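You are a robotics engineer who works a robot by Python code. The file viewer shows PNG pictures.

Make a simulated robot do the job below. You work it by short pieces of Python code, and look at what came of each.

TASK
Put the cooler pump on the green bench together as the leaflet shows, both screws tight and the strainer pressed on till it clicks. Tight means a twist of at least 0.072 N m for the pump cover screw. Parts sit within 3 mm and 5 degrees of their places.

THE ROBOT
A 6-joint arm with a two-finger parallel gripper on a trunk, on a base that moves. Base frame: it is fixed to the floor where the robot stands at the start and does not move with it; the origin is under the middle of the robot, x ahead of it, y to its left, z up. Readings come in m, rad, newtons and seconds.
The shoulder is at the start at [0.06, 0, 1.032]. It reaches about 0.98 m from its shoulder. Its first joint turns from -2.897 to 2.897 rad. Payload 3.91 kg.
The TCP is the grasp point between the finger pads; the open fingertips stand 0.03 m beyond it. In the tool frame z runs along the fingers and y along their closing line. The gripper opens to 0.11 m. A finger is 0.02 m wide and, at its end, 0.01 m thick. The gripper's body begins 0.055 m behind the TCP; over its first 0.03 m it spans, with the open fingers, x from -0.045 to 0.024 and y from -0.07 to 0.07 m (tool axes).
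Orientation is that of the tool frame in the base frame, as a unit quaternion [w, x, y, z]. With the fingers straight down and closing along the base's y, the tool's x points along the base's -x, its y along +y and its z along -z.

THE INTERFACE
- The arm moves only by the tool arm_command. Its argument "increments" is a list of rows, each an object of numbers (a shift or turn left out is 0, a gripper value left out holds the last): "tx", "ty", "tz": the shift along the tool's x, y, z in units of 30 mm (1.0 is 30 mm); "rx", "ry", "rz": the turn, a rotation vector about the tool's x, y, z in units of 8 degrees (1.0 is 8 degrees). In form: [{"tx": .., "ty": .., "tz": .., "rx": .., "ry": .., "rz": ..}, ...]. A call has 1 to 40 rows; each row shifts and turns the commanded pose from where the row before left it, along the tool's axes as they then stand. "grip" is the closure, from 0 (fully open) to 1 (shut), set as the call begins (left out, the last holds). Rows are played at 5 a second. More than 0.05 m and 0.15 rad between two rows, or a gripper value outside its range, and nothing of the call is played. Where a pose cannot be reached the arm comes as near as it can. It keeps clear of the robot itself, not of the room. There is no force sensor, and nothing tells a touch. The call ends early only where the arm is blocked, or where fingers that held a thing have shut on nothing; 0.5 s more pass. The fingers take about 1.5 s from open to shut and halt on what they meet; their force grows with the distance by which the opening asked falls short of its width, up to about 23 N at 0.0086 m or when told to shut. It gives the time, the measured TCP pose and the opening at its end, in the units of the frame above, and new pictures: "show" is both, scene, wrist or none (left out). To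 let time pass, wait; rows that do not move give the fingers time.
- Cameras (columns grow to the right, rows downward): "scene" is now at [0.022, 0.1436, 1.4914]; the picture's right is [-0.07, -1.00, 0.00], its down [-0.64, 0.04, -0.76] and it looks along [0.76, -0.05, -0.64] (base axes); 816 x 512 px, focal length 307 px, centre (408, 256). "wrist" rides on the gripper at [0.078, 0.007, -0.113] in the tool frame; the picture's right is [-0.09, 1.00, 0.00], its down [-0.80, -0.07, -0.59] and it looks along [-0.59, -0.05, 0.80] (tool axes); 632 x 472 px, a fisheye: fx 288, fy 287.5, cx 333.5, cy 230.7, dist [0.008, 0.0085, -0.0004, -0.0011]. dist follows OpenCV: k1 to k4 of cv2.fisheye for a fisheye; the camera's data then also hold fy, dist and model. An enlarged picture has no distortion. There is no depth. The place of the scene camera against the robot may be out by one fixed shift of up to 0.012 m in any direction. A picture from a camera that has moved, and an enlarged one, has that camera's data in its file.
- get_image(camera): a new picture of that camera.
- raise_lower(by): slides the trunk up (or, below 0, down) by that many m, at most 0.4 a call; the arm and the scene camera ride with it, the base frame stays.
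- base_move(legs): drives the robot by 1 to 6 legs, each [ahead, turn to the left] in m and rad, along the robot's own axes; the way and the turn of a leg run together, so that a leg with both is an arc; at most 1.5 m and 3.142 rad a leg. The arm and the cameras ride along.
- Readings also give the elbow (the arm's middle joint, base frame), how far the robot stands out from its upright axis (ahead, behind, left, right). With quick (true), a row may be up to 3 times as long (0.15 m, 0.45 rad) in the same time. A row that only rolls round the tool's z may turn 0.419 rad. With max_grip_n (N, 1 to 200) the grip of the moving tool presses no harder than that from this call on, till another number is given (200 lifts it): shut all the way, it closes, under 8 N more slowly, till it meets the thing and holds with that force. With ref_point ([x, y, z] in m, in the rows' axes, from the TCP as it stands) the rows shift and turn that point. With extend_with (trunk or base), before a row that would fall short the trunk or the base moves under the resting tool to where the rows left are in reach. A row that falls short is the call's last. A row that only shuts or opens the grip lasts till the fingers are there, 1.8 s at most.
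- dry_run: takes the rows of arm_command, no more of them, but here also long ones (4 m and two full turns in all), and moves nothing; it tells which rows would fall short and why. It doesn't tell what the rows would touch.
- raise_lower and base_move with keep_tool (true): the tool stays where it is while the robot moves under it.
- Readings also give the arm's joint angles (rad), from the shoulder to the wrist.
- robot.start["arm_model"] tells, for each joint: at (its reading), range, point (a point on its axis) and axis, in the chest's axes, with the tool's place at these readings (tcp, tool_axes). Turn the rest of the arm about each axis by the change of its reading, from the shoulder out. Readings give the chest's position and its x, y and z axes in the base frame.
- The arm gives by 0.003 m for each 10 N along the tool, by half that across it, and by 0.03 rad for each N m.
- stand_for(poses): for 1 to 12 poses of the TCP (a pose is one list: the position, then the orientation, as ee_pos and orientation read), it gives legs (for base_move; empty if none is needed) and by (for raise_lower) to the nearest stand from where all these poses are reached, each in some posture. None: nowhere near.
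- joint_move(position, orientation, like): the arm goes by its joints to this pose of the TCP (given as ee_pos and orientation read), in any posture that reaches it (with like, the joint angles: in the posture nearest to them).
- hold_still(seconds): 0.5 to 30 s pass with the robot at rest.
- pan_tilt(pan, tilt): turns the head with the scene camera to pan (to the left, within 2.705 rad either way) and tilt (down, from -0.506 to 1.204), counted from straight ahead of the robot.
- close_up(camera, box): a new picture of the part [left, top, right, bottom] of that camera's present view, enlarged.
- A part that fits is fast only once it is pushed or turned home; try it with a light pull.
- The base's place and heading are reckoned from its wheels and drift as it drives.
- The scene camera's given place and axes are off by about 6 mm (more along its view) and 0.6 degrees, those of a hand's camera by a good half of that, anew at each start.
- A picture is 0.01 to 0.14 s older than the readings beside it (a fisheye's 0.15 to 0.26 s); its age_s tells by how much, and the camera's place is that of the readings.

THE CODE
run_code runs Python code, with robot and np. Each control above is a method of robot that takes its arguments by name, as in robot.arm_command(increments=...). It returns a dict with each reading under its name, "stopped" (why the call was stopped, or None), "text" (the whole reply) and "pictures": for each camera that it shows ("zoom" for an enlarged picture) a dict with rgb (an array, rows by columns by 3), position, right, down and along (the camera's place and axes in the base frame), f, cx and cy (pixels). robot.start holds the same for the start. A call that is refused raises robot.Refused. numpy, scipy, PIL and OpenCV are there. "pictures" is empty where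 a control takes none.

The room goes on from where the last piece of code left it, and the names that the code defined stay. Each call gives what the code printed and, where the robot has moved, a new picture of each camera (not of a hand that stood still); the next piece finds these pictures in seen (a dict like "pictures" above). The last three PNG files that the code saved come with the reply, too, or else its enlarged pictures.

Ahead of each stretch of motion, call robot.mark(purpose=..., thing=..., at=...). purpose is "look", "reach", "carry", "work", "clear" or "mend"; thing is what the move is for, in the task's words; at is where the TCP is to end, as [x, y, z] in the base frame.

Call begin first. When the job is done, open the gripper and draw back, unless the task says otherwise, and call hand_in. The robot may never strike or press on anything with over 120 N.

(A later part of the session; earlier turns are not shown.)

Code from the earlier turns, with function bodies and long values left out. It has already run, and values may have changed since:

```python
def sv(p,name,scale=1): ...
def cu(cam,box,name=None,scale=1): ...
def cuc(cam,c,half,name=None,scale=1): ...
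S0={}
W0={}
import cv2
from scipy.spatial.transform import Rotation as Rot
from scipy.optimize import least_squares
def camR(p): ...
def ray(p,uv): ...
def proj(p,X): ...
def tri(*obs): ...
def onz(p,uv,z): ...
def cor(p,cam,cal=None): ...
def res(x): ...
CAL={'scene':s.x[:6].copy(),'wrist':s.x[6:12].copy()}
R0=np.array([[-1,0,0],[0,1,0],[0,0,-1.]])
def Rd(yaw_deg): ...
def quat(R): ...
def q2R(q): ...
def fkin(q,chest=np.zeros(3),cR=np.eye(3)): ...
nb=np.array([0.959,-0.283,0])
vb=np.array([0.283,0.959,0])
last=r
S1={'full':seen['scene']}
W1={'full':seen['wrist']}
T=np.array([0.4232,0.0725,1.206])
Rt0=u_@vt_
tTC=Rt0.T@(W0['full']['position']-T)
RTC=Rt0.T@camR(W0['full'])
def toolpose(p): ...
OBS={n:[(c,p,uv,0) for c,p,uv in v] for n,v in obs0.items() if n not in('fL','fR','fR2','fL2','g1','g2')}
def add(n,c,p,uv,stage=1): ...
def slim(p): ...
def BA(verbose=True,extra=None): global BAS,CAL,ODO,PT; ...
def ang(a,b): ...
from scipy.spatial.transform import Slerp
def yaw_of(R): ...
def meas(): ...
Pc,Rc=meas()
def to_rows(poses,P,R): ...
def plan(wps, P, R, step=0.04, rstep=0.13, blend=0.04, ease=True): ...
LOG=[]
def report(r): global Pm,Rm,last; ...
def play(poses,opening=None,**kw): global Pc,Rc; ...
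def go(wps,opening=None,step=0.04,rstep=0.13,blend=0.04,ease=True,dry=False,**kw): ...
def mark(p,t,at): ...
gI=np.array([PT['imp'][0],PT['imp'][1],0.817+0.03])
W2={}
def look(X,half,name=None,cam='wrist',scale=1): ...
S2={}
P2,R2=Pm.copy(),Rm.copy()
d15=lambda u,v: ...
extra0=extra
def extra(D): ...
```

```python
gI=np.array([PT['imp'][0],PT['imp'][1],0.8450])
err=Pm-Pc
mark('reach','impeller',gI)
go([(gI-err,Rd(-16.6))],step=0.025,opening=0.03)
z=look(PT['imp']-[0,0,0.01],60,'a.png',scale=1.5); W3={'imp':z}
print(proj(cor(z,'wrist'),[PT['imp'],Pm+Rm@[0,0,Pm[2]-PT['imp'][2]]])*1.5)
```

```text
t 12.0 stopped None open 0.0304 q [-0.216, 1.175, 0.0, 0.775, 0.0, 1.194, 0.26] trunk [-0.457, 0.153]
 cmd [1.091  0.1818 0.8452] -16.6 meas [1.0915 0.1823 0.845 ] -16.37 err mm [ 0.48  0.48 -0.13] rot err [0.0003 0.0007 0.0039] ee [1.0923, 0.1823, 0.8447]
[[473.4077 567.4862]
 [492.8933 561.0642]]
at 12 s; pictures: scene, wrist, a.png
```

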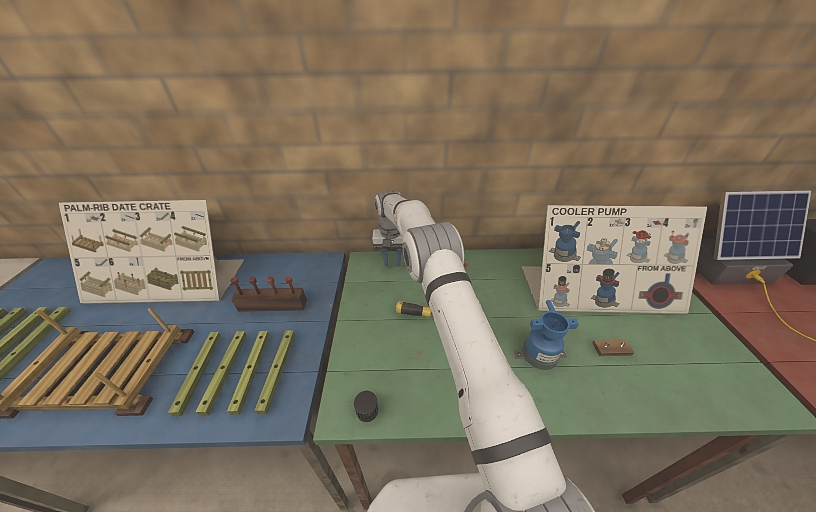

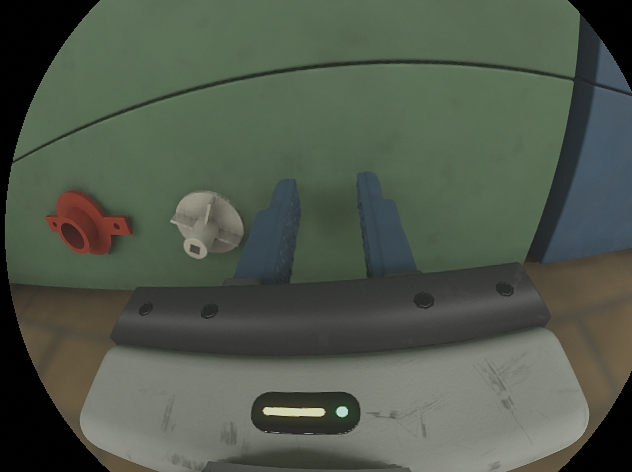

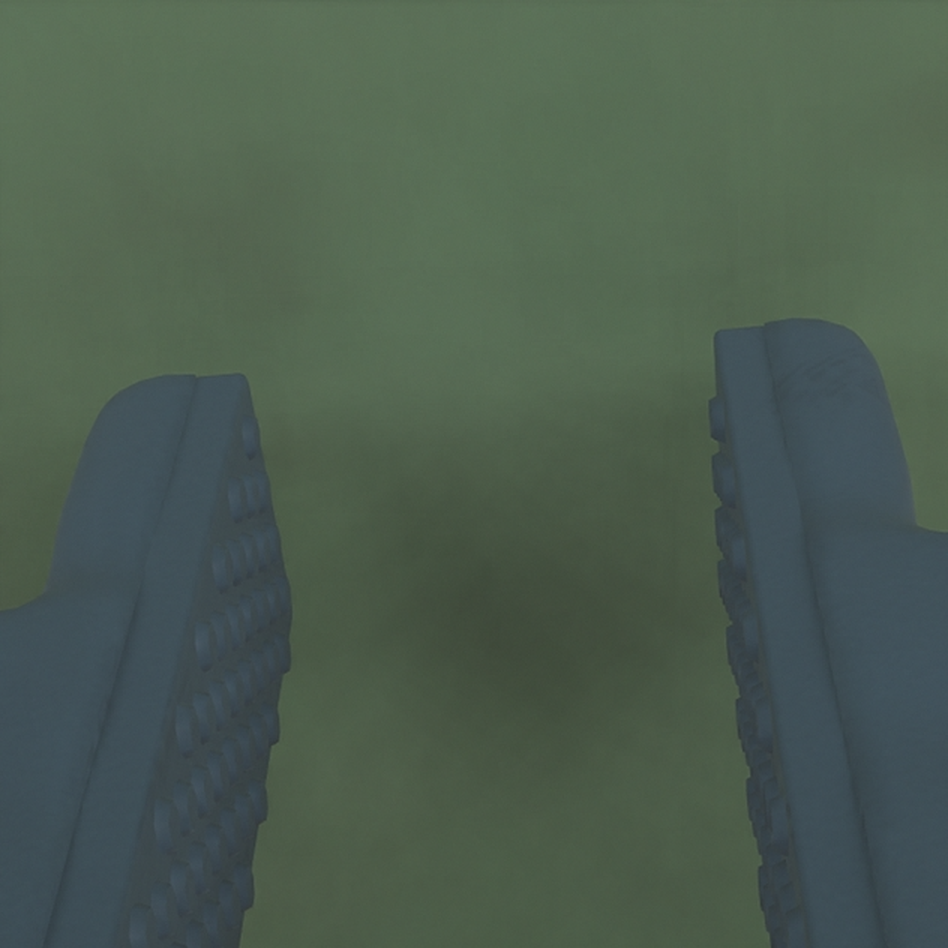

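```python
W3['imp']=cuc('wrist',(206,225),45,'a.png',1.5)
W3['cover']=look((PT['cL']+PT['cR'])/2,50,'b.png')
print(proj(cor(W3['cover'],'wrist'),[PT['cL'],PT['cR']]))
S3={'imp':cuc('scene',(410,262),25,'c.png')}
```

```text
[[562.6981 328.8037]
 [207.4558 318.6103]]
at 12 s; pictures: a.png, b.png, c.png
```

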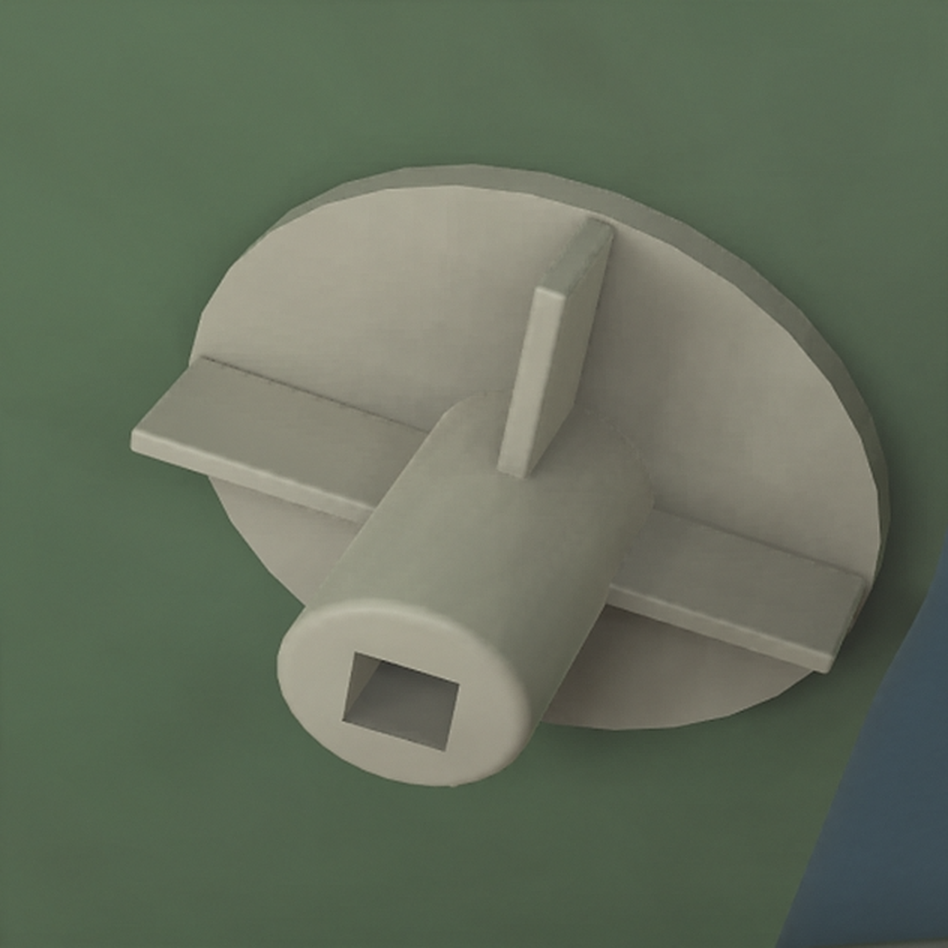

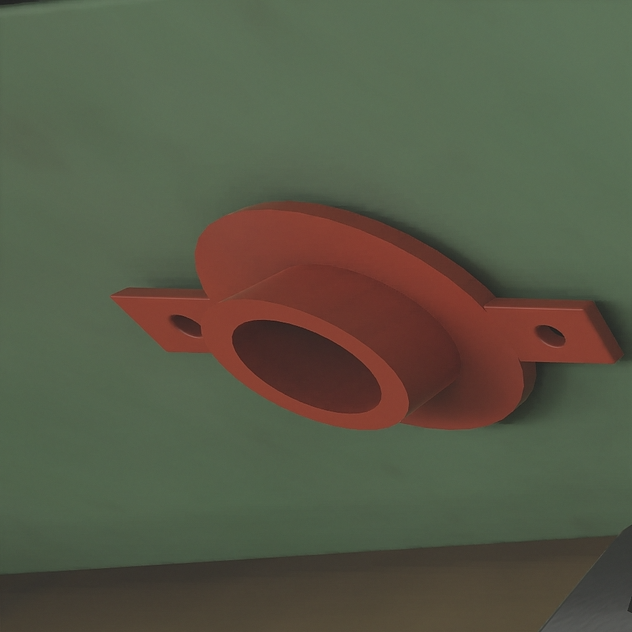

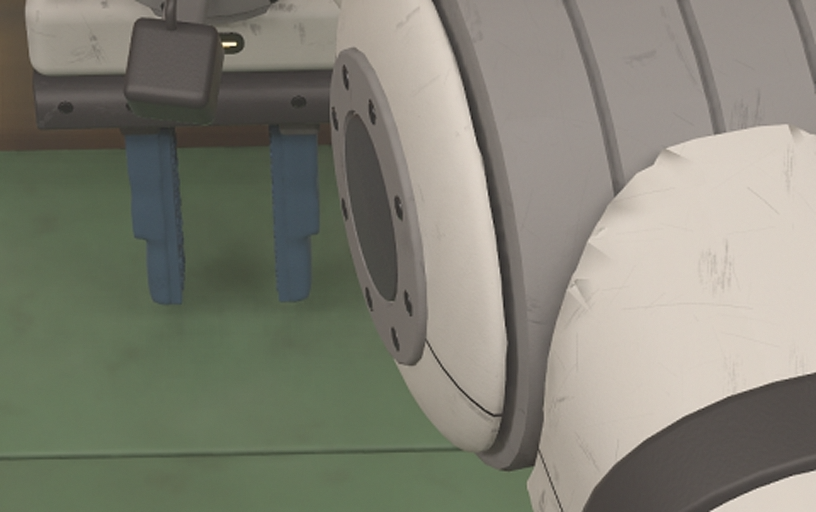

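```python
add('cL','wrist',W3['cover'],(550.5,335)); add('cR','wrist',W3['cover'],(187,326))
print(W3['cover']['f'])
BA(['imp','cL','cR','v0','v1','v2','v3','holeL','holeR','shaft','b1','b2','corner','fL_2','fR_2'],extra)
w_=cor(W3['imp'],'wrist')
sq=[onz(w_,d15(*uv),PT['imp'][2]) for uv in[(354,651),(460,684),(445,752),(342,720)]]
Inew=np.mean(sq,0);print(Inew,[ (round(ang(sq[i],sq[i-1]),1),round(np.linalg.norm(sq[i]-sq[i-1]),4)) for i in range(4)])
vv=[onz(w_,d15(*uv),PT['v1'][2]) for uv in[(133,440),(830,663),(550,291)]]
print((vv[0]+vv[1])/2,ang(vv[0],vv[1]),np.linalg.norm(vv[0]-vv[1]),np.linalg.norm(PT['v0']-PT['v1']))
print(slim(S3['imp']),slim(S2['fing']))
for l in LOG: 
    P,R,_=fkin(l[6],np.array(last['chest position']),np.array(last['chest axes']).T); print(P,yaw_of(R),l[3],yaw_of(l[4]))
print(last['text'])
```

```text
744.5
cost 175.2711808817106 n 130
[-0.0044 -0.0029 -0.0161 -0.0014 -0.01    0.0039] [0.0005 0.0012 0.0014 0.0007 0.0005 0.0024]
[ 0.0026 -0.0024  0.0094 -0.0074 -0.0022  0.0029] [0.0003 0.001  0.0012 0.0007 0.0006 0.0023]
[-0.0047 -0.0035 -0.0014]
holeL [ 0.6695 -0.0492  0.9351] [0.0008 0.0009 0.0015] res [1.2 0.5 1.  0.5]
holeR [ 0.6462 -0.1274  0.9356] [0.0008 0.0009 0.0015] res [1.5 0.6 1.5 0.8 0.4]
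shaft [ 0.658  -0.0883  0.9414] [0.0008 0.0009 0.0015] res [1.2 0.7 1.  0.5]
b1 [ 0.5835 -0.308   0.8027] [0.0011 0.0014 0.0019] res [1.3 2.7 1.5]
b2 [ 0.6066 -0.2275  0.8034] [0.0009 0.0012 0.0017] res [1.8 1.5 1.1 1. ]
corner [0.6321 0.4804 0.7985] [0.0016 0.0016 0.0024] res [1.4 1.1]
imp [1.0908 0.181  0.829 ] [0.0007 0.0004 0.0015] res [0.1 0.4 1.  0.2 0.8]
cL [1.0585 0.0256 0.8073] [0.0007 0.0005 0.0014] res [0.5 0.6 1.6 5.9 4.9]
cR [ 1.0257 -0.0494  0.8074] [0.0007 0.0005 0.0015] res [0.4 1.  2.5 9.6 8.1]
fL_2 [1.0898 0.2058 0.858 ] [0.0007 0.0004 0.0014] res [0.5 2.6]
fR_2 [1.0781 0.1658 0.8581] [0.0006 0.0004 0.0014] res [1.1 1.9]
v0 [1.1077 0.1975 0.8132] [0.0008 0.0004 0.0016] res [0.4 0.7 0.2]
v1 [1.0744 0.1641 0.8129] [0.0007 0.0004 0.0015] res [0.6 1.1 0.9]
v2 [1.0746 0.1978 0.8124] [0.0007 0.0004 0.0015] res [1.2 1.8 1.1]
v3 [1.1078 0.1638 0.8128] [0.0008 0.0004 0.0016] res [0.4 0.9 0.5]
[1.0897 0.097  0.829 ] [(np.float64(-46.2), np.float64(0.0065)), (np.float64(-136.6), np.float64(0.0066)), (np.float64(133.4), np.float64(0.0066)), (np.float64(42.9), np.float64(0.0066))]
[1.0898 0.0968 0.8129] 43.87115604058427 0.04803276548651695 0.047137423462561306
{'position': array([0.3491, 0.3497, 1.4914]), 'right': array([-0.3042, -0.9526,  0.    ]), 'down': array([-0.6145,  0.1962, -0.7642]), 'along': array([ 0.7279, -0.2325, -0.645 ]), 'f': 3129.6, 'cx': 387.6, 'cy': 194.8, 'age_s': 0.031} {'position': array([0.3492, 0.3497, 1.4914]), 'right': array([-0.3042, -0.9526,  0.0001]), 'down': array([-0.6146,  0.1962, -0.7641]), 'along': array([ 0.7279, -0.2325, -0.6451]), 'f': 4909.1, 'cx': 656.0, 'cy': 240.0, 'age_s': 0.047}
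[1.0943 0.1813 0.8878] -16.474592157694783 [1.0934 0.1828 0.8868] -16.516728471589293
[1.0919 0.1799 0.8451] -16.47487280685169 [1.0915 0.1823 0.845 ] -16.374595136005507
time_s: 12.0
ee_pos: [1.0923, 0.1823, 0.8447]
orientation: [-0.001, 0.143, 0.99, 0.001]
opening: 0.0304
joint angles: [-0.216, 1.175, 0.0, 0.775, 0.0, 1.194, 0.26]
elbow: [0.7351, 0.1918, 1.1527]
joints allow a turn about the tool's z of: [2.618, -3.142]
trunk travel left (down, up): [-0.457, 0.153]
robot x, y, heading: [0.2924, 0.2215, -0.241]
stands out: [0.831, 0.26, 0.263, 0.263]
chest position: [0.2931, 0.2148, 1.0325]
chest axes: [[0.9705, -0.2411, -0.0002], [0.2411, 0.9705, 0.0], [0.0002, 0.0, 1.0]]
head pan, tilt: [-0.066, 0.702]
at 12 s; pictures: none, as the robot has not moved
```

```python
from scipy.sparse import lil_matrix
P3,R3=Pm.copy(),Rm.copy()
for nm,S_,l,uvs in (('2',S2['fing'],LOG[0],[(288,252),(494,247)]),('3',S3['imp'],LOG[1],[(181.5,303),(279,301)])):
    for lab,P,R in (('cmd',l[1],l[2]),('meas',l[3],l[4])):
        X=[P+R@[0.0096,sy*(l[5]/2+0.0009),0.0292] for sy in(1,-1)]
        print(nm,lab,((proj(cor(S_,'scene'),X)-uvs)/S_['f']*1000).ravel())
# tool-frame observations: (name, cam, picture, uv, wrist station picture, y shift)
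TOBS=[]
def key(p): return tuple(np.round(np.r_[p['position'],p['right']],4))
for n in('fL','fR','fR2','g1','g2','fL_2','fR_2'):
    for c,p,uv,s in OBS.pop(n):
        op=0.0403 if n.endswith('_2') else 0.1102; nn=n.replace('_2','')
        TOBS.append((nn,c,p,uv,W2['fing'] if n.endswith('_2') else W0['fing'],{'fL':op/2,'fR':-op/2,'fR2':-op/2}.get(nn,0)))
TOBS+=[('fL','scene',S3['imp'],(181.5,303),W3['imp'],0.0152),('fR','scene',S3['imp'],(279,301),W3['imp'],-0.0152),('fR2','wrist',W2['fing'],d15(246,387),W2['fing'],-0.0403/2)]
TP={'fL':np.array([0.0096,0.0009,0.0292]),'fR':np.array([0.0096,-0.0009,0.0292]),'fR2':np.array([-0.0096,-0.0009,0.0295]),'g1':np.array([0.023,0.025,-0.065]),'g2':np.array([0.023,-0.025,-0.065])}
STN={}
def rv(v): return cv2.Rodrigues(np.asarray(v,float))[0]
def tpose(p,stn=None):
    P,R=toolpose(p); d=(STN if stn is None else stn).get(key(p),np.zeros(6)); return P+d[:3],rv(d[3:])@R
def wcam(p,P,R):
    q=dict(p); Rw=R@RTC; q['position']=P+R@tTC+Rw@CAL['wrist'][:3]; q['right'],q['down'],q['along']=(Rw@rv(CAL['wrist'][3:])).T; return q
def cw(p): return wcam(p,*tpose(p))
def cs(p): return cor(p,'scene')
def cons(D): return [D['foot'][2]/0.002,D['foot2'][2]/0.002,(D['b1'][2]-D['b2'][2])/0.0007,(D['b2'][2]-D['corner'][2])/0.0015,(D['cL'][2]-D['cR'][2])/0.0002,(D['holeL'][2]-D['holeR'][2])/0.0002,(D['cL'][2]-0.004-D['b2'][2])/0.001]+[(D['bar%d'%i][2]-D['bar'][2])/0.0005 for i in range(1,6)]+[(D['v%d'%i][2]-D['v0'][2])/0.0003 for i in range(1,4)]
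def BA(verbose=()):
    global CAL,PT,ODO,BAS,STN,TP
    names=[n for n in OBS if len(OBS[n])>1]; tn=list(TP)
    X0=[PT[n] if n in PT else tri(*[((cs(p) if c=='scene' else cw(p)),uv) for c,p,uv,s in OBS[n]])[0] for n in names]
    st={}
    for n in names:
        for c,p,uv,s in OBS[n]:
            if c=='wrist': st[key(p)]=toolpose(p)
    for o in TOBS: st[key(o[4])]=toolpose(o[4])
    ks=list(st)
    flat=[(i,c,camR(p),np.array(p['position']),p['f'],p['cx'],p['cy'],uv,s,key(p),None,0) for i,n in enumerate(names) for c,p,uv,s in OBS[n]]
    flat+=[(len(names)+tn.index(n),c,camR(p),np.array(p['position']),p['f'],p['cx'],p['cy'],uv,1,key(p),key(w),dy) for n,c,p,uv,w,dy in TOBS]
    o1=15+6*len(ks)
    def res(x):
        cS,cW=x[:6],x[6:12]; dS,dW=rv(cS[3:]),rv(cW[3:]); od=x[12:15]; Ro=rv([0,0,od[2]]); d=x[15:o1].reshape(-1,6); X=x[o1:].reshape(-1,3); r=[]
        tp={k:(st[k][0]+d[j,:3],rv(d[j,3:])@st[k][1]) for j,k in enumerate(ks)}
        wc={k:(P+R@(tTC+RTC@cW[:3]),R@RTC@dW) for k,(P,R) in tp.items()}
        for i,c,R,pos,f,cx,cy,uv,s,k,kw,dy in flat:
            P=X[i]
            if kw is not None: P=tp[kw][0]+tp[kw][1]@(P+[0,dy,0])
            if s==0: P=Ro@P+[od[0],od[1],0]
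            q=dS.T@(R.T@(P-pos)-cS[:3]) if c=='scene' else wc[k][1].T@(P-wc[k][0])
            sg=0.6+f*0.00015+f*0.00007/q[2]
            r+=[(cx+f*q[0]/q[2]-uv[0])/sg,(cy+f*q[1]/q[2]-uv[1])/sg]
        r+=list(x[:3]/0.008)+list(x[3:6]/0.008)+list(x[6:9]/0.004)+list(x[9:12]/0.006)+list(od/0.05)+list((d/[.0007,.0007,.0007,.002,.002,.002]).ravel())
        r+=cons(dict(zip(names,X))); t=dict(zip(tn,X[len(names):]))
        r+=[(t['fL'][1]+t['fR'][1])/2/0.0002,(t['g1'][1]+t['g2'][1])/2/0.0007,(t['fR'][0]+t['fR2'][0])/2/0.0004,(t['fL'][0]-t['fR'][0])/0.0002,(t['fL'][2]-t['fR'][2])/0.0002,((t['fL'][2]+t['fR'][2])/2-0.0296)/0.0007,(t['fR'][2]-t['fR2'][2])/0.0004,(t['g1'][0]-t['g2'][0])/0.0003,(t['g1'][2]-t['g2'][2])/0.0003]
        return np.array(r)
    s=least_squares(res,np.r_[CAL['scene'],CAL['wrist'],ODO,np.ravel([STN.get(k,np.zeros(6)) for k in ks]),np.ravel(X0),np.ravel([TP[n] for n in tn])],method='lm',max_nfev=3000)
    sd=np.sqrt(np.diag(np.linalg.inv(s.jac.T@s.jac))); X=s.x[o1:].reshape(-1,3)
    CAL={'scene':s.x[:6].copy(),'wrist':s.x[6:12].copy()}; PT=dict(zip(names,X)); TP=dict(zip(tn,X[len(names):])); ODO=s.x[12:15]; BAS=s
    STN=dict(zip(ks,s.x[15:o1].reshape(-1,6)))
    print('cost',s.cost,'n',len(s.fun)-len(s.x));print(s.x[:6],sd[:6]);print(s.x[6:12],sd[6:12])
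    for j,k in enumerate(ks): print(' stn',np.array(k[:3]),STN[k],sd[15+6*j:21+6*j])
    rr=s.fun[:2*len(flat)].reshape(-1,2)
    for i,n in enumerate(names+tn):
        e=[np.linalg.norm(rr[j]) for j in range(len(flat)) if flat[j][0]==i]
        if n in verbose or max(e)>3: print(n,X[i],sd[o1+3*i:o1+3+3*i],'res',np.round(e,1))
BA(['imp','cL','cR','v0','v1','holeL','holeR','shaft','b1','b2','corner','fL','fR','fR2'])
w_=cw(W3['imp'])
sq=[onz(w_,d15(*uv),PT['imp'][2]) for uv in[(354,651),(460,684),(445,752),(342,720)]]
Inew=np.mean(sq,0);print(Inew)
vv=[onz(w_,d15(*uv),PT['v1'][2]) for uv in[(133,440),(830,663),(550,291)]]
print((vv[0]+vv[1])/2,ang(vv[0],vv[1]),np.linalg.norm(vv[0]-vv[1]),np.linalg.norm(PT['v0']-PT['v1']))
```

```text
2 cmd [0.1417 0.3764 0.366  0.7037]
2 meas [0.8476 0.0497 1.054  0.4274]
3 cmd [0.5347 0.1102 0.8238 0.2276]
3 meas [0.0001 0.0545 0.2828 0.0907]
cost 40.45497076577881 n 152
[-0.0047 -0.0031 -0.0174 -0.0022 -0.0092  0.0084] [0.0011 0.001  0.0014 0.0009 0.0013 0.0018]
[ 0.0027 -0.0022  0.0094 -0.0056 -0.0028  0.0068] [0.0003 0.0006 0.0008 0.0017 0.0016 0.0019]
 stn [0.3453 0.0798 1.319 ] [-0.0006 -0.0004 -0.      0.0007  0.0001 -0.0005] [0.0005 0.0005 0.0005 0.0012 0.0014 0.0012]
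 stn [0.6463 0.2095 1.3186] [ 0.0005  0.      0.0001  0.0005 -0.0001  0.0002] [0.0005 0.0005 0.0005 0.0012 0.0014 0.0012]
 stn [1.0209 0.2116 1.    ] [-0.0002  0.0003  0.0007 -0.0046  0.0005  0.0006] [0.0005 0.0005 0.0005 0.0015 0.0019 0.0015]
 stn [1.0189 0.2112 0.9581] [ 0.0004 -0.0001 -0.001   0.0033 -0.0009 -0.0007] [0.0005 0.0005 0.0005 0.0016 0.002  0.0016]
holeL [ 0.6689 -0.0494  0.9329] [0.0008 0.0008 0.001 ] res [0.3 0.5 0.2 0.4]
holeR [ 0.6453 -0.128   0.933 ] [0.0009 0.001  0.001 ] res [0.9 0.5 0.4 0.7 0.4]
shaft [ 0.6572 -0.0887  0.939 ] [0.0008 0.0009 0.001 ] res [0.3 0.2 0.4 0.2]
b1 [ 0.5808 -0.3075  0.8006] [0.0012 0.0014 0.0012] res [1.4 1.7 0.8]
b2 [ 0.6049 -0.2277  0.8005] [0.001  0.0012 0.0011] res [0.6 0.1 0.2 0.6]
corner [0.6316 0.4812 0.7994] [0.0014 0.0014 0.0015] res [1.3 0.9]
imp [1.0911 0.1807 0.828 ] [0.0007 0.0006 0.001 ] res [0.3 0.3 0.3 0.3 0.5]
cL [1.0582 0.025  0.806 ] [0.0007 0.0006 0.001 ] res [0.3 0.2 0.  0.5 0.4]
cR [ 1.0249 -0.0501  0.806 ] [0.0008 0.0007 0.001 ] res [0.5 0.3 0.4 0.5 0.5]
v0 [1.1082 0.1973 0.8122] [0.0008 0.0006 0.001 ] res [0.8 0.4 0.2]
v1 [1.0745 0.1638 0.8122] [0.0007 0.0006 0.001 ] res [1.  1.5 0.8]
fL [0.0096 0.0008 0.0295] [0.0004 0.0002 0.0007] res [0.8 0.5 0.5 1.7 0.8]
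fR [ 0.0095 -0.0008  0.0295] [0.0004 0.0002 0.0007] res [1.  0.5 0.6 1.6 0.7]
fR2 [-0.0095 -0.0008  0.0296] [0.0004 0.0003 0.0008] res [0.4 0.6 0.6]
[1.0894 0.0974 0.828 ]
[1.0894 0.0976 0.8122] 43.42633761924782 0.047723962622393146 0.047511802027098635
at 12 s; pictures: none, as the robot has not moved
```

```python
def sample(p,X):
    uv=proj(p,X.reshape(-1,3)).astype(np.float32).reshape(X.shape[0],X.shape[1],2)
    return cv2.remap(np.asarray(p['rgb']).astype(np.uint8),uv[...,0],uv[...,1],cv2.INTER_CUBIC)
def hp(im):
    g=cv2.cvtColor(im,cv2.COLOR_RGB2GRAY).astype(float); return cv2.GaussianBlur(g,(0,0),1)-cv2.GaussianBlur(g,(0,0),8)
vv_,zz_=np.meshgrid(np.linspace(0.4,1.3,300),np.linspace(1.05,1.4,120))
out=[]
for u in np.arange(1.04,1.2,0.01):
    X=u*nb+vv_[...,None]*vb+zz_[...,None]*np.array([0,0,1.])
    a=hp(sample(cs(S0['full']),X+[ODO[0],ODO[1],0])); b=hp(sample(cs(S1['full']),X)); out.append((round(u,2),round(np.corrcoef(a.ravel(),b.ravel())[0,1],2)))
print(np.array(out).T)
print(onz(cs(S3['imp']),(225,148),0.801)@nb, Inew@nb)
gI=np.array([Inew[0],Inew[1],0.8455])
go([(Pc+[0,0,0.035],Rc),(gI+[0,0,0.035],Rc),(gI,Rc)],dry=True)
cu('scene',[350,165,470,275],'a.png')
```

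```text
[[1.04 1.05 1.06 1.07 1.08 1.09 1.1  1.11 1.12 1.13 1.14 1.15 1.16 1.17 1.18 1.19]
 [0.56 0.51 0.68 0.73 0.78 0.81 0.84 0.85 0.85 0.83 0.8  0.76 0.71 0.66 0.61 0.56]]
1.0825549808319341 1.0171844363659994
DRY 6 every row is in reach
at 12 s; pictures: scene, wrist, a.png
```

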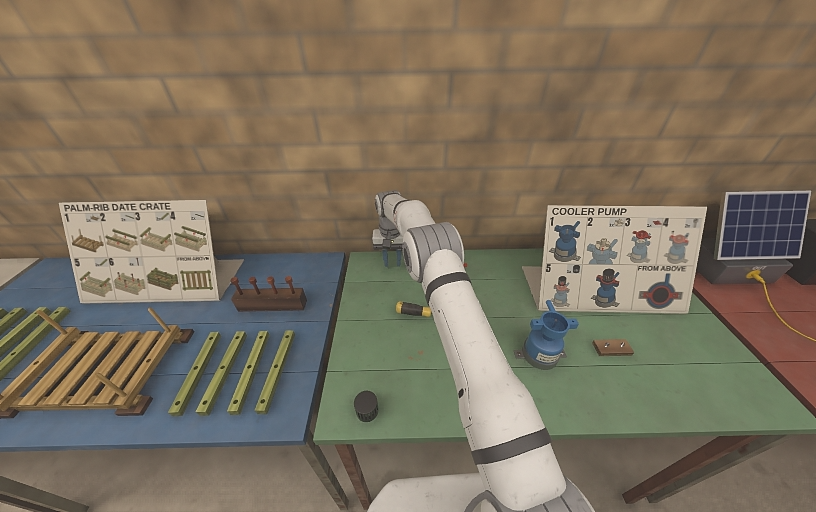

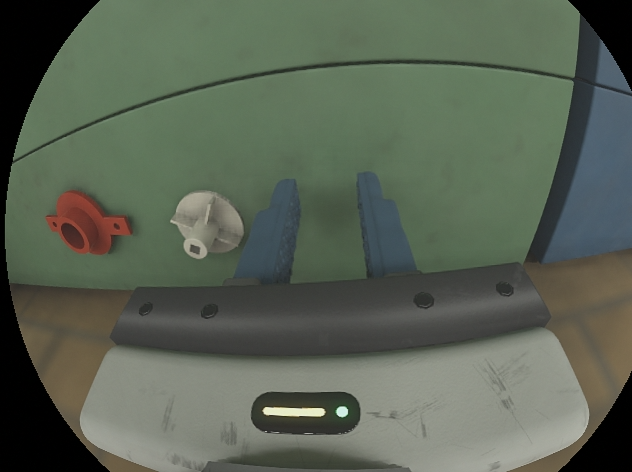

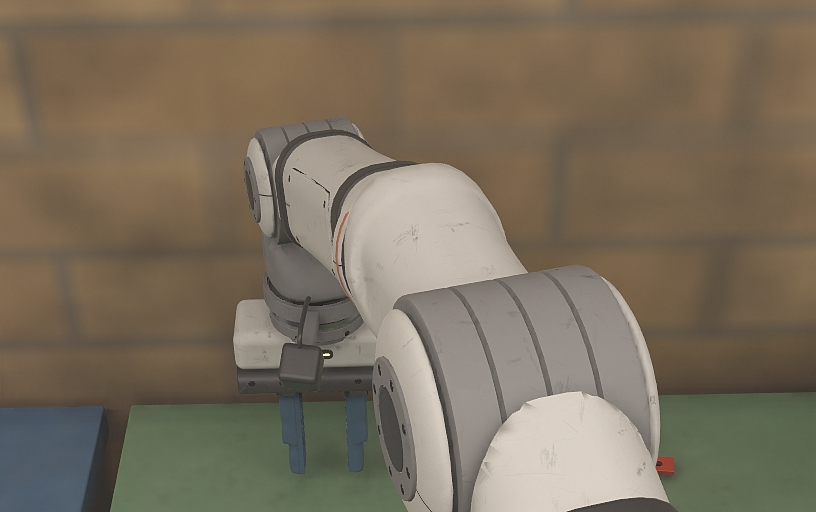

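```python
mark('mend','impeller',gI)
go([(Pc+[0,0,0.036],Rc),(gI+[0,0,0.036],Rc),(gI,Rc)],opening=0.036,step=0.02,blend=0.018)
W4={'imp':look(Inew-[0,0,0.01],60,'a.png',scale=1.5)}
print(proj(cw(W4['imp']),[Inew,Pm+Rm@[0,0,Pm[2]-Inew[2]]])*1.5)
```

```text
t 14.5 stopped None open 0.0364 q [-0.105, 1.197, 0.0, 0.728, 0.0, 1.218, 0.148] trunk [-0.457, 0.153]
 cmd [1.0894 0.0974 0.8455] -16.6 meas [1.0896 0.0966 0.8453] -16.51 err mm [ 0.16 -0.86 -0.25] rot err [0.001  0.0001 0.0016] ee [1.0903, 0.0973, 0.8455]
[[471.0688 569.9273]
 [460.0689 575.9877]]
at 14 s; pictures: scene, wrist, a.png
```

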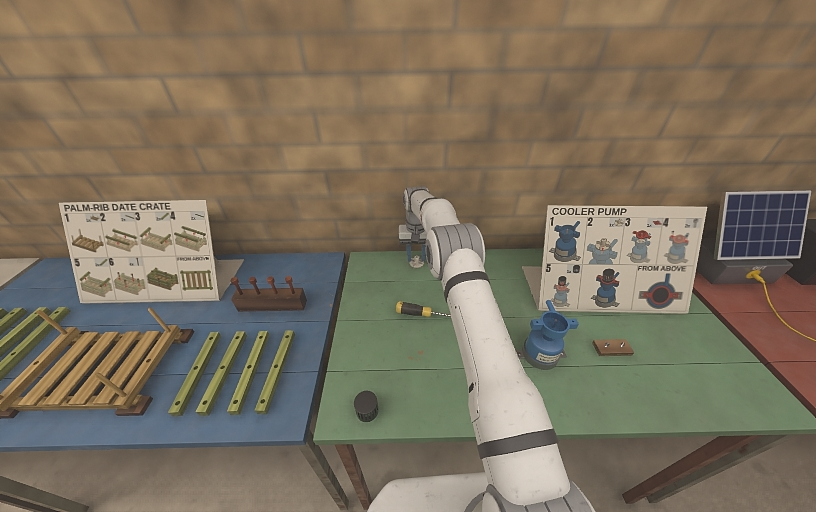

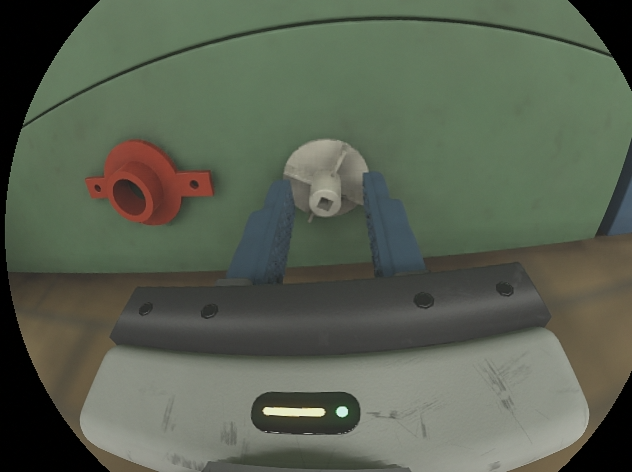

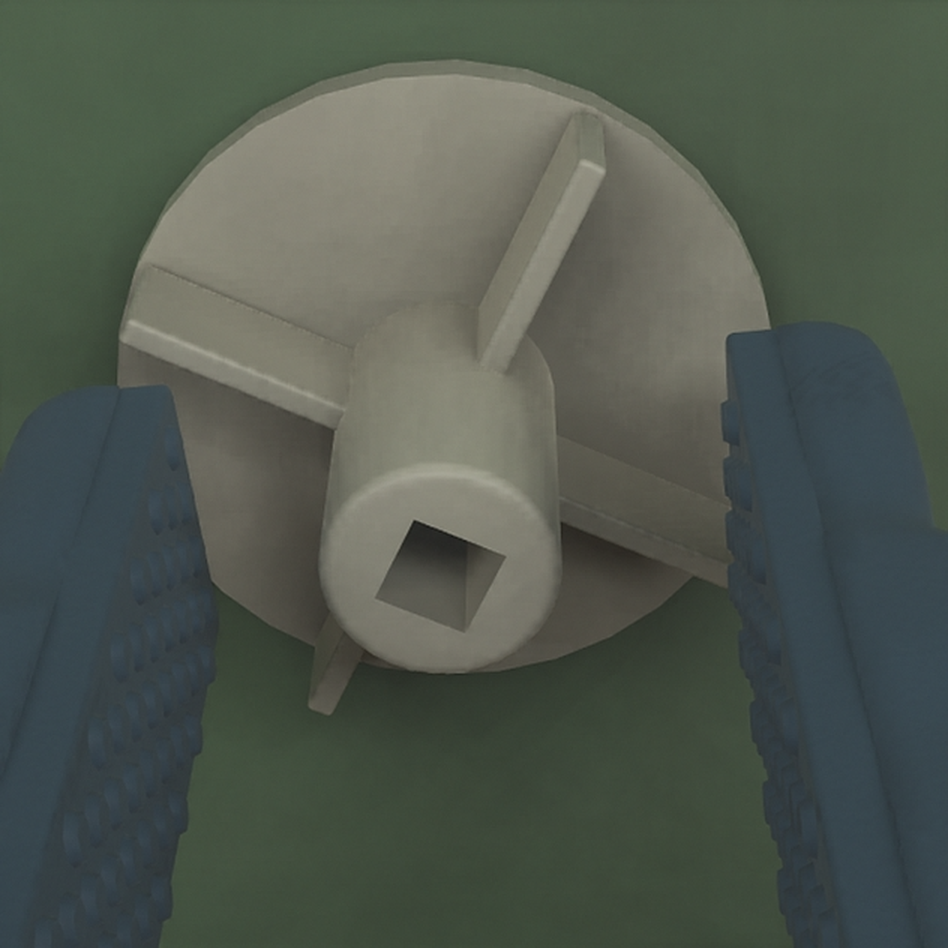

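```python
W4['cover']=look((PT['cL']+PT['cR'])/2,72,'b.png',scale=1.5)
def grip(opening,n=1,**kw): return play([(Pc,Rc)]*n,opening,**kw)
mark('reach','impeller',Pc)
grip(0.0,max_grip_n=14)
W5={'imp':look(Inew-[0,0,0.01],50,'a.png',scale=1.5)}
print(proj(cw(W5['imp']),[Inew,Pm+Rm@[0,0,Pm[2]-Inew[2]]])*1.5)
```

```text
t 15.9 stopped None open 0.0151 q [-0.105, 1.197, 0.0, 0.726, -0.002, 1.22, 0.148] trunk [-0.457, 0.153]
 cmd [1.0894 0.0974 0.8455] -16.6 meas [1.0896 0.0964 0.8456] -16.48 err mm [ 0.21 -1.1   0.05] rot err [-0.0005  0.0007  0.0021] ee [1.0903, 0.0971, 0.8457]
[[474.2026 578.3361]
 [456.7007 587.7847]]
at 16 s; pictures: scene, wrist, b.png, a.png
```

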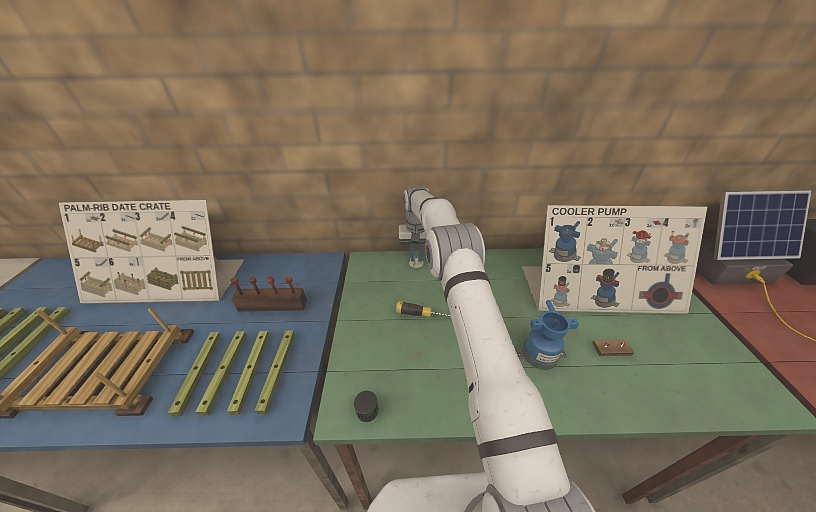

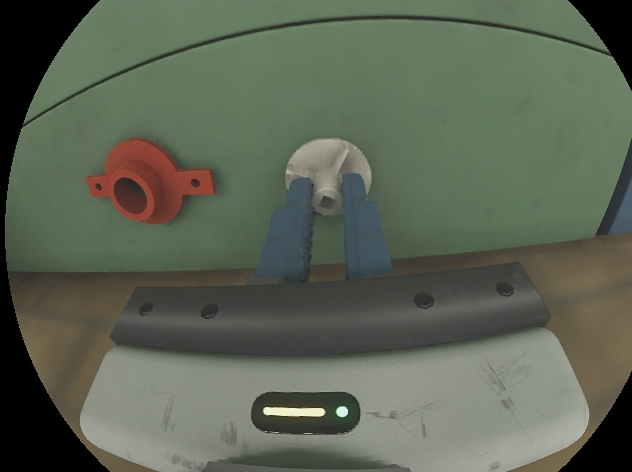

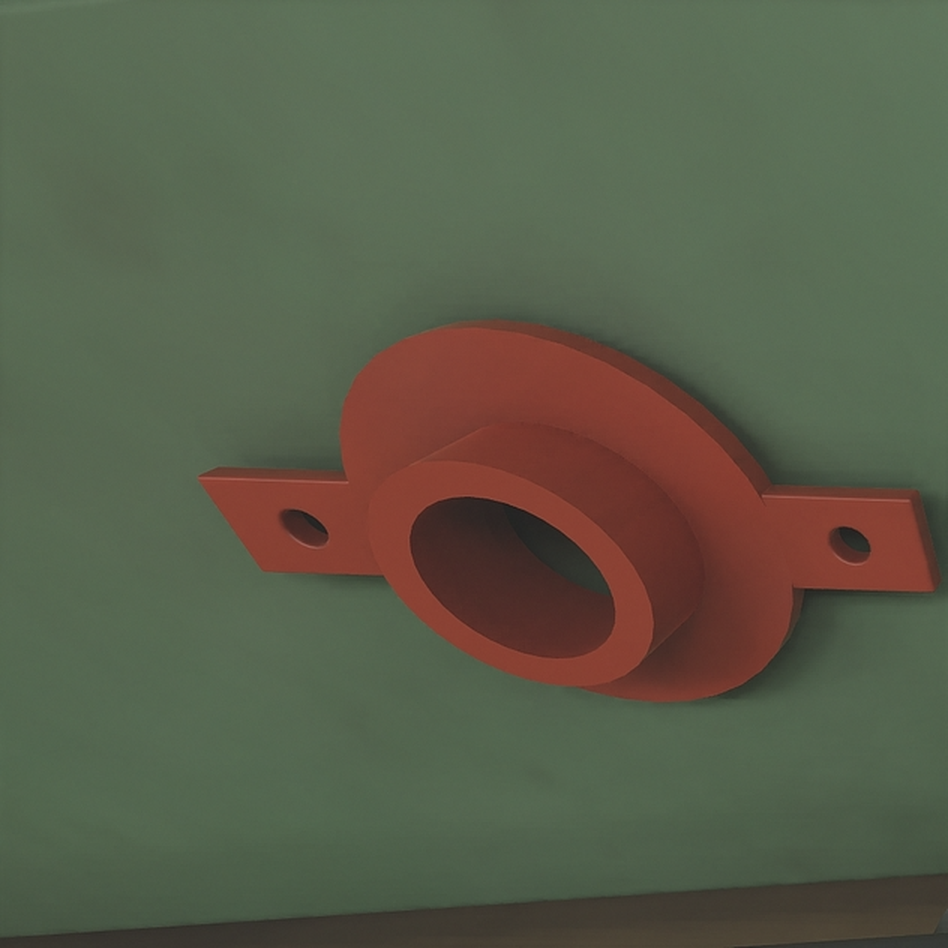

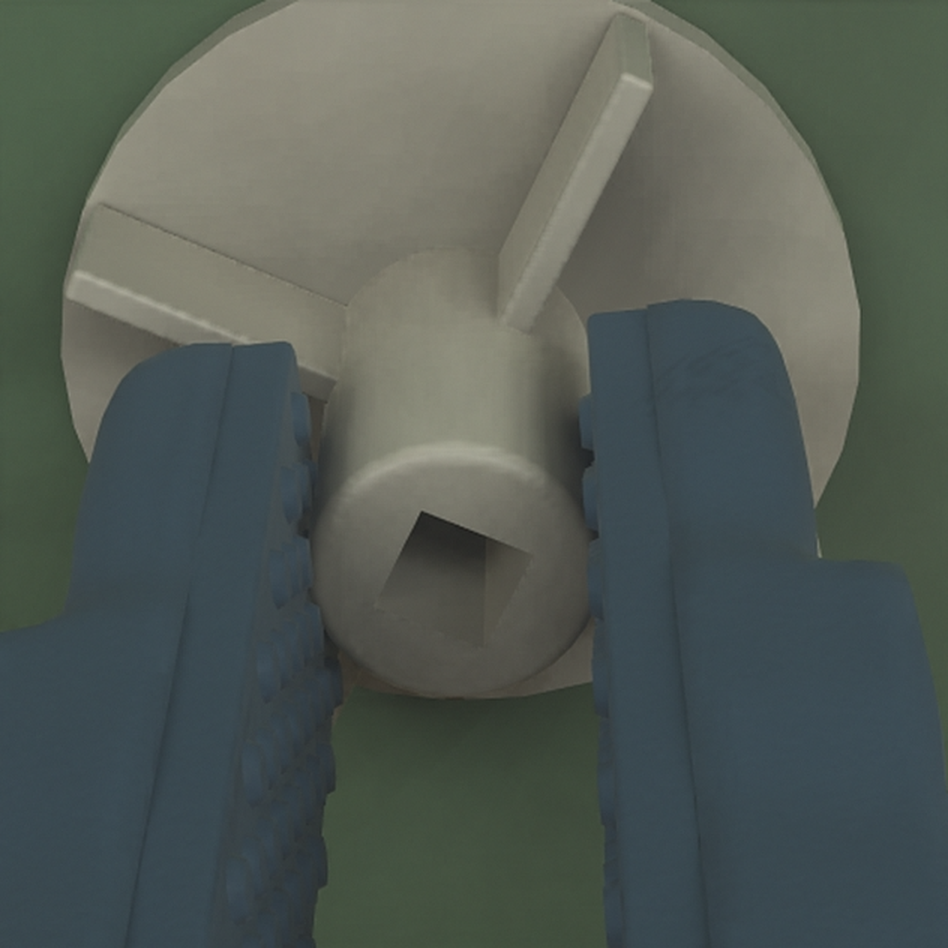

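```python
add('cL','wrist',W4['cover'],d15(849.5,546)); add('cR','wrist',W4['cover'],d15(303.5,529))
add('imp2','wrist',W3['imp'],d15(400.3,701.7)); add('imp2','wrist',W4['imp'],d15(440,577))
add('w1','wrist',W3['imp'],d15(133,440)); add('w1','wrist',W4['imp'],d15(124,332))
add('w2','wrist',W3['imp'],d15(550,291)); add('w2','wrist',W4['imp'],d15(594,163))
SH=PT['shaft'].copy()
tgt=np.array([SH[0],SH[1],SH[2]+0.0445+0.04])
mark('carry','impeller',[SH[0],SH[1],0.957])
go([(Pc+[-0.005,0,0.07],Rc),(np.array([0.80,0.02,1.04]),Rd(5)),(tgt,Rd(13.4))],blend=0.05)
W6={'pump':look(SH+[0,0,0.01],85,'a.png',scale=1.5)}
S6={'pump':look(SH+[0,0,0.025],28,'b.png','scene',1.5)}
print(proj(cw(W6['pump']),[PT['holeL'],PT['holeR']])*1.5)
```

```text
t 19.8 stopped None open 0.0151 q [0.517, 0.168, 0.0, 2.044, -0.005, 0.934, -0.991] trunk [-0.457, 0.153]
 cmd [ 0.6572 -0.0887  1.0235] 13.4 meas [ 0.6571 -0.0905  1.0243] 13.48 err mm [-0.11 -1.8   0.73] rot err [-0.0006  0.004   0.0013] ee [0.6566, -0.0903, 1.0247]
[[722.6975 585.8257]
 [200.6438 352.5352]]
at 20 s; pictures: scene, wrist, a.png, b.png
```

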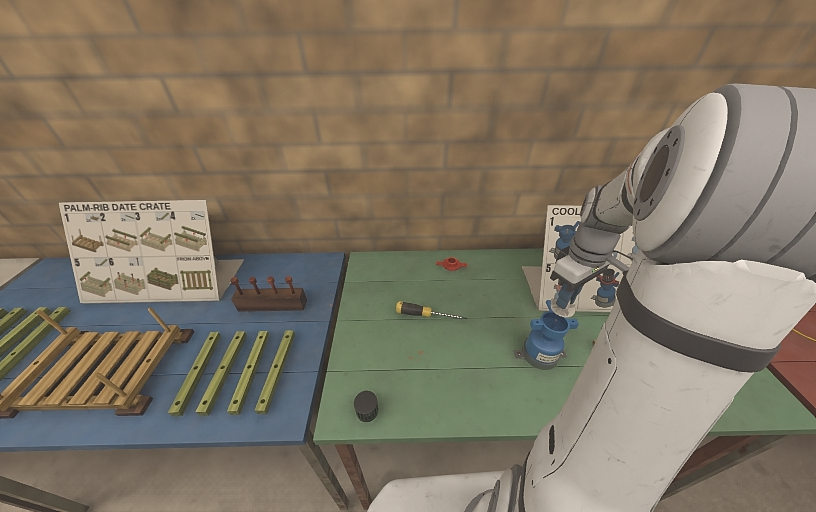

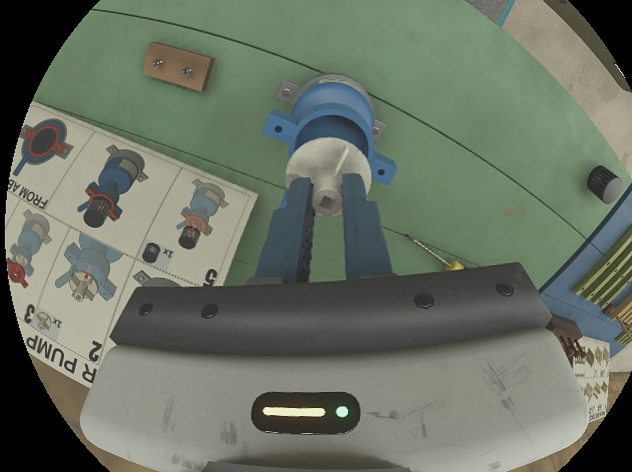

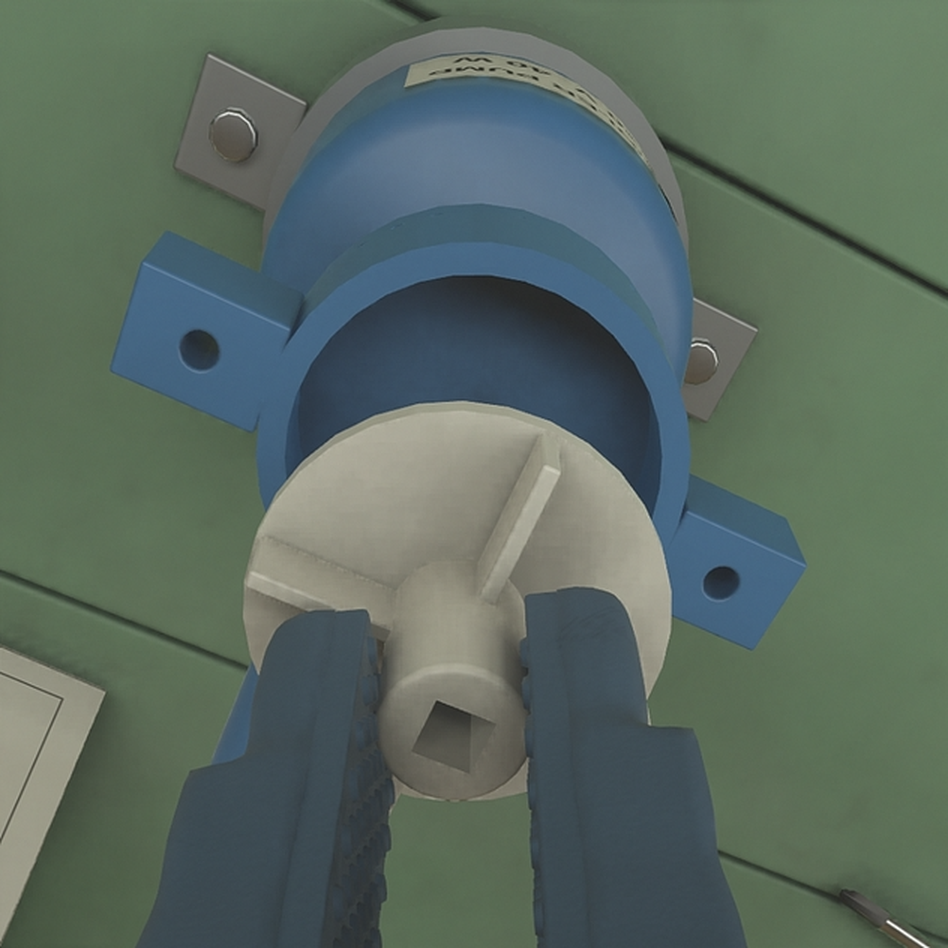

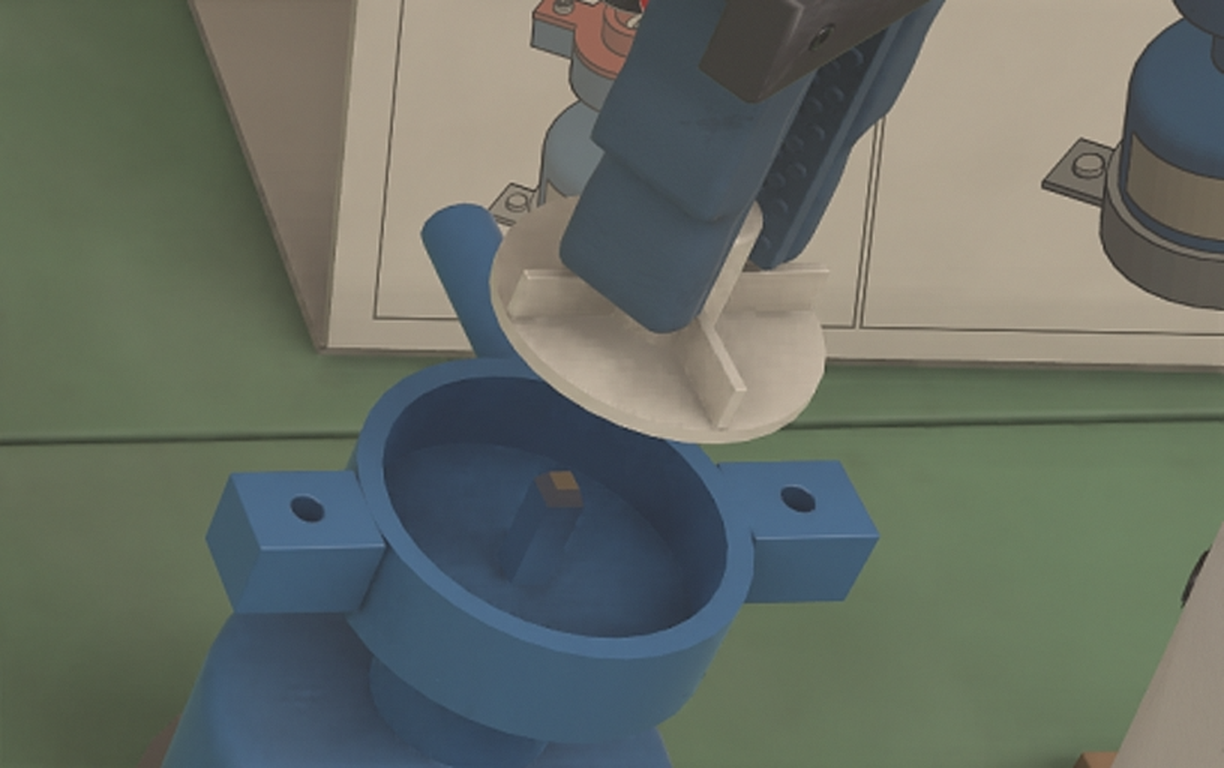

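```python
W6['screws']=look((PT['scrL']+PT['scrR'])/2,40,'a.png',scale=1.5)
W6['leaf']=cuc('wrist',(240,200),30,'b.png')
W6['str']=cuc('wrist',(604,184),22,'c.png')
print(proj(cw(W6['screws']),[PT[n] for n in('scrL','scrR','bt1','bt2','b2')])*1.5)
```

```text
[[706.5809 633.8693]
 [416.6156 496.823 ]
 [296.7114 260.5092]
 [900.8501 562.1264]
 [934.122  559.6758]]
at 20 s; pictures: a.png, b.png, c.png
```

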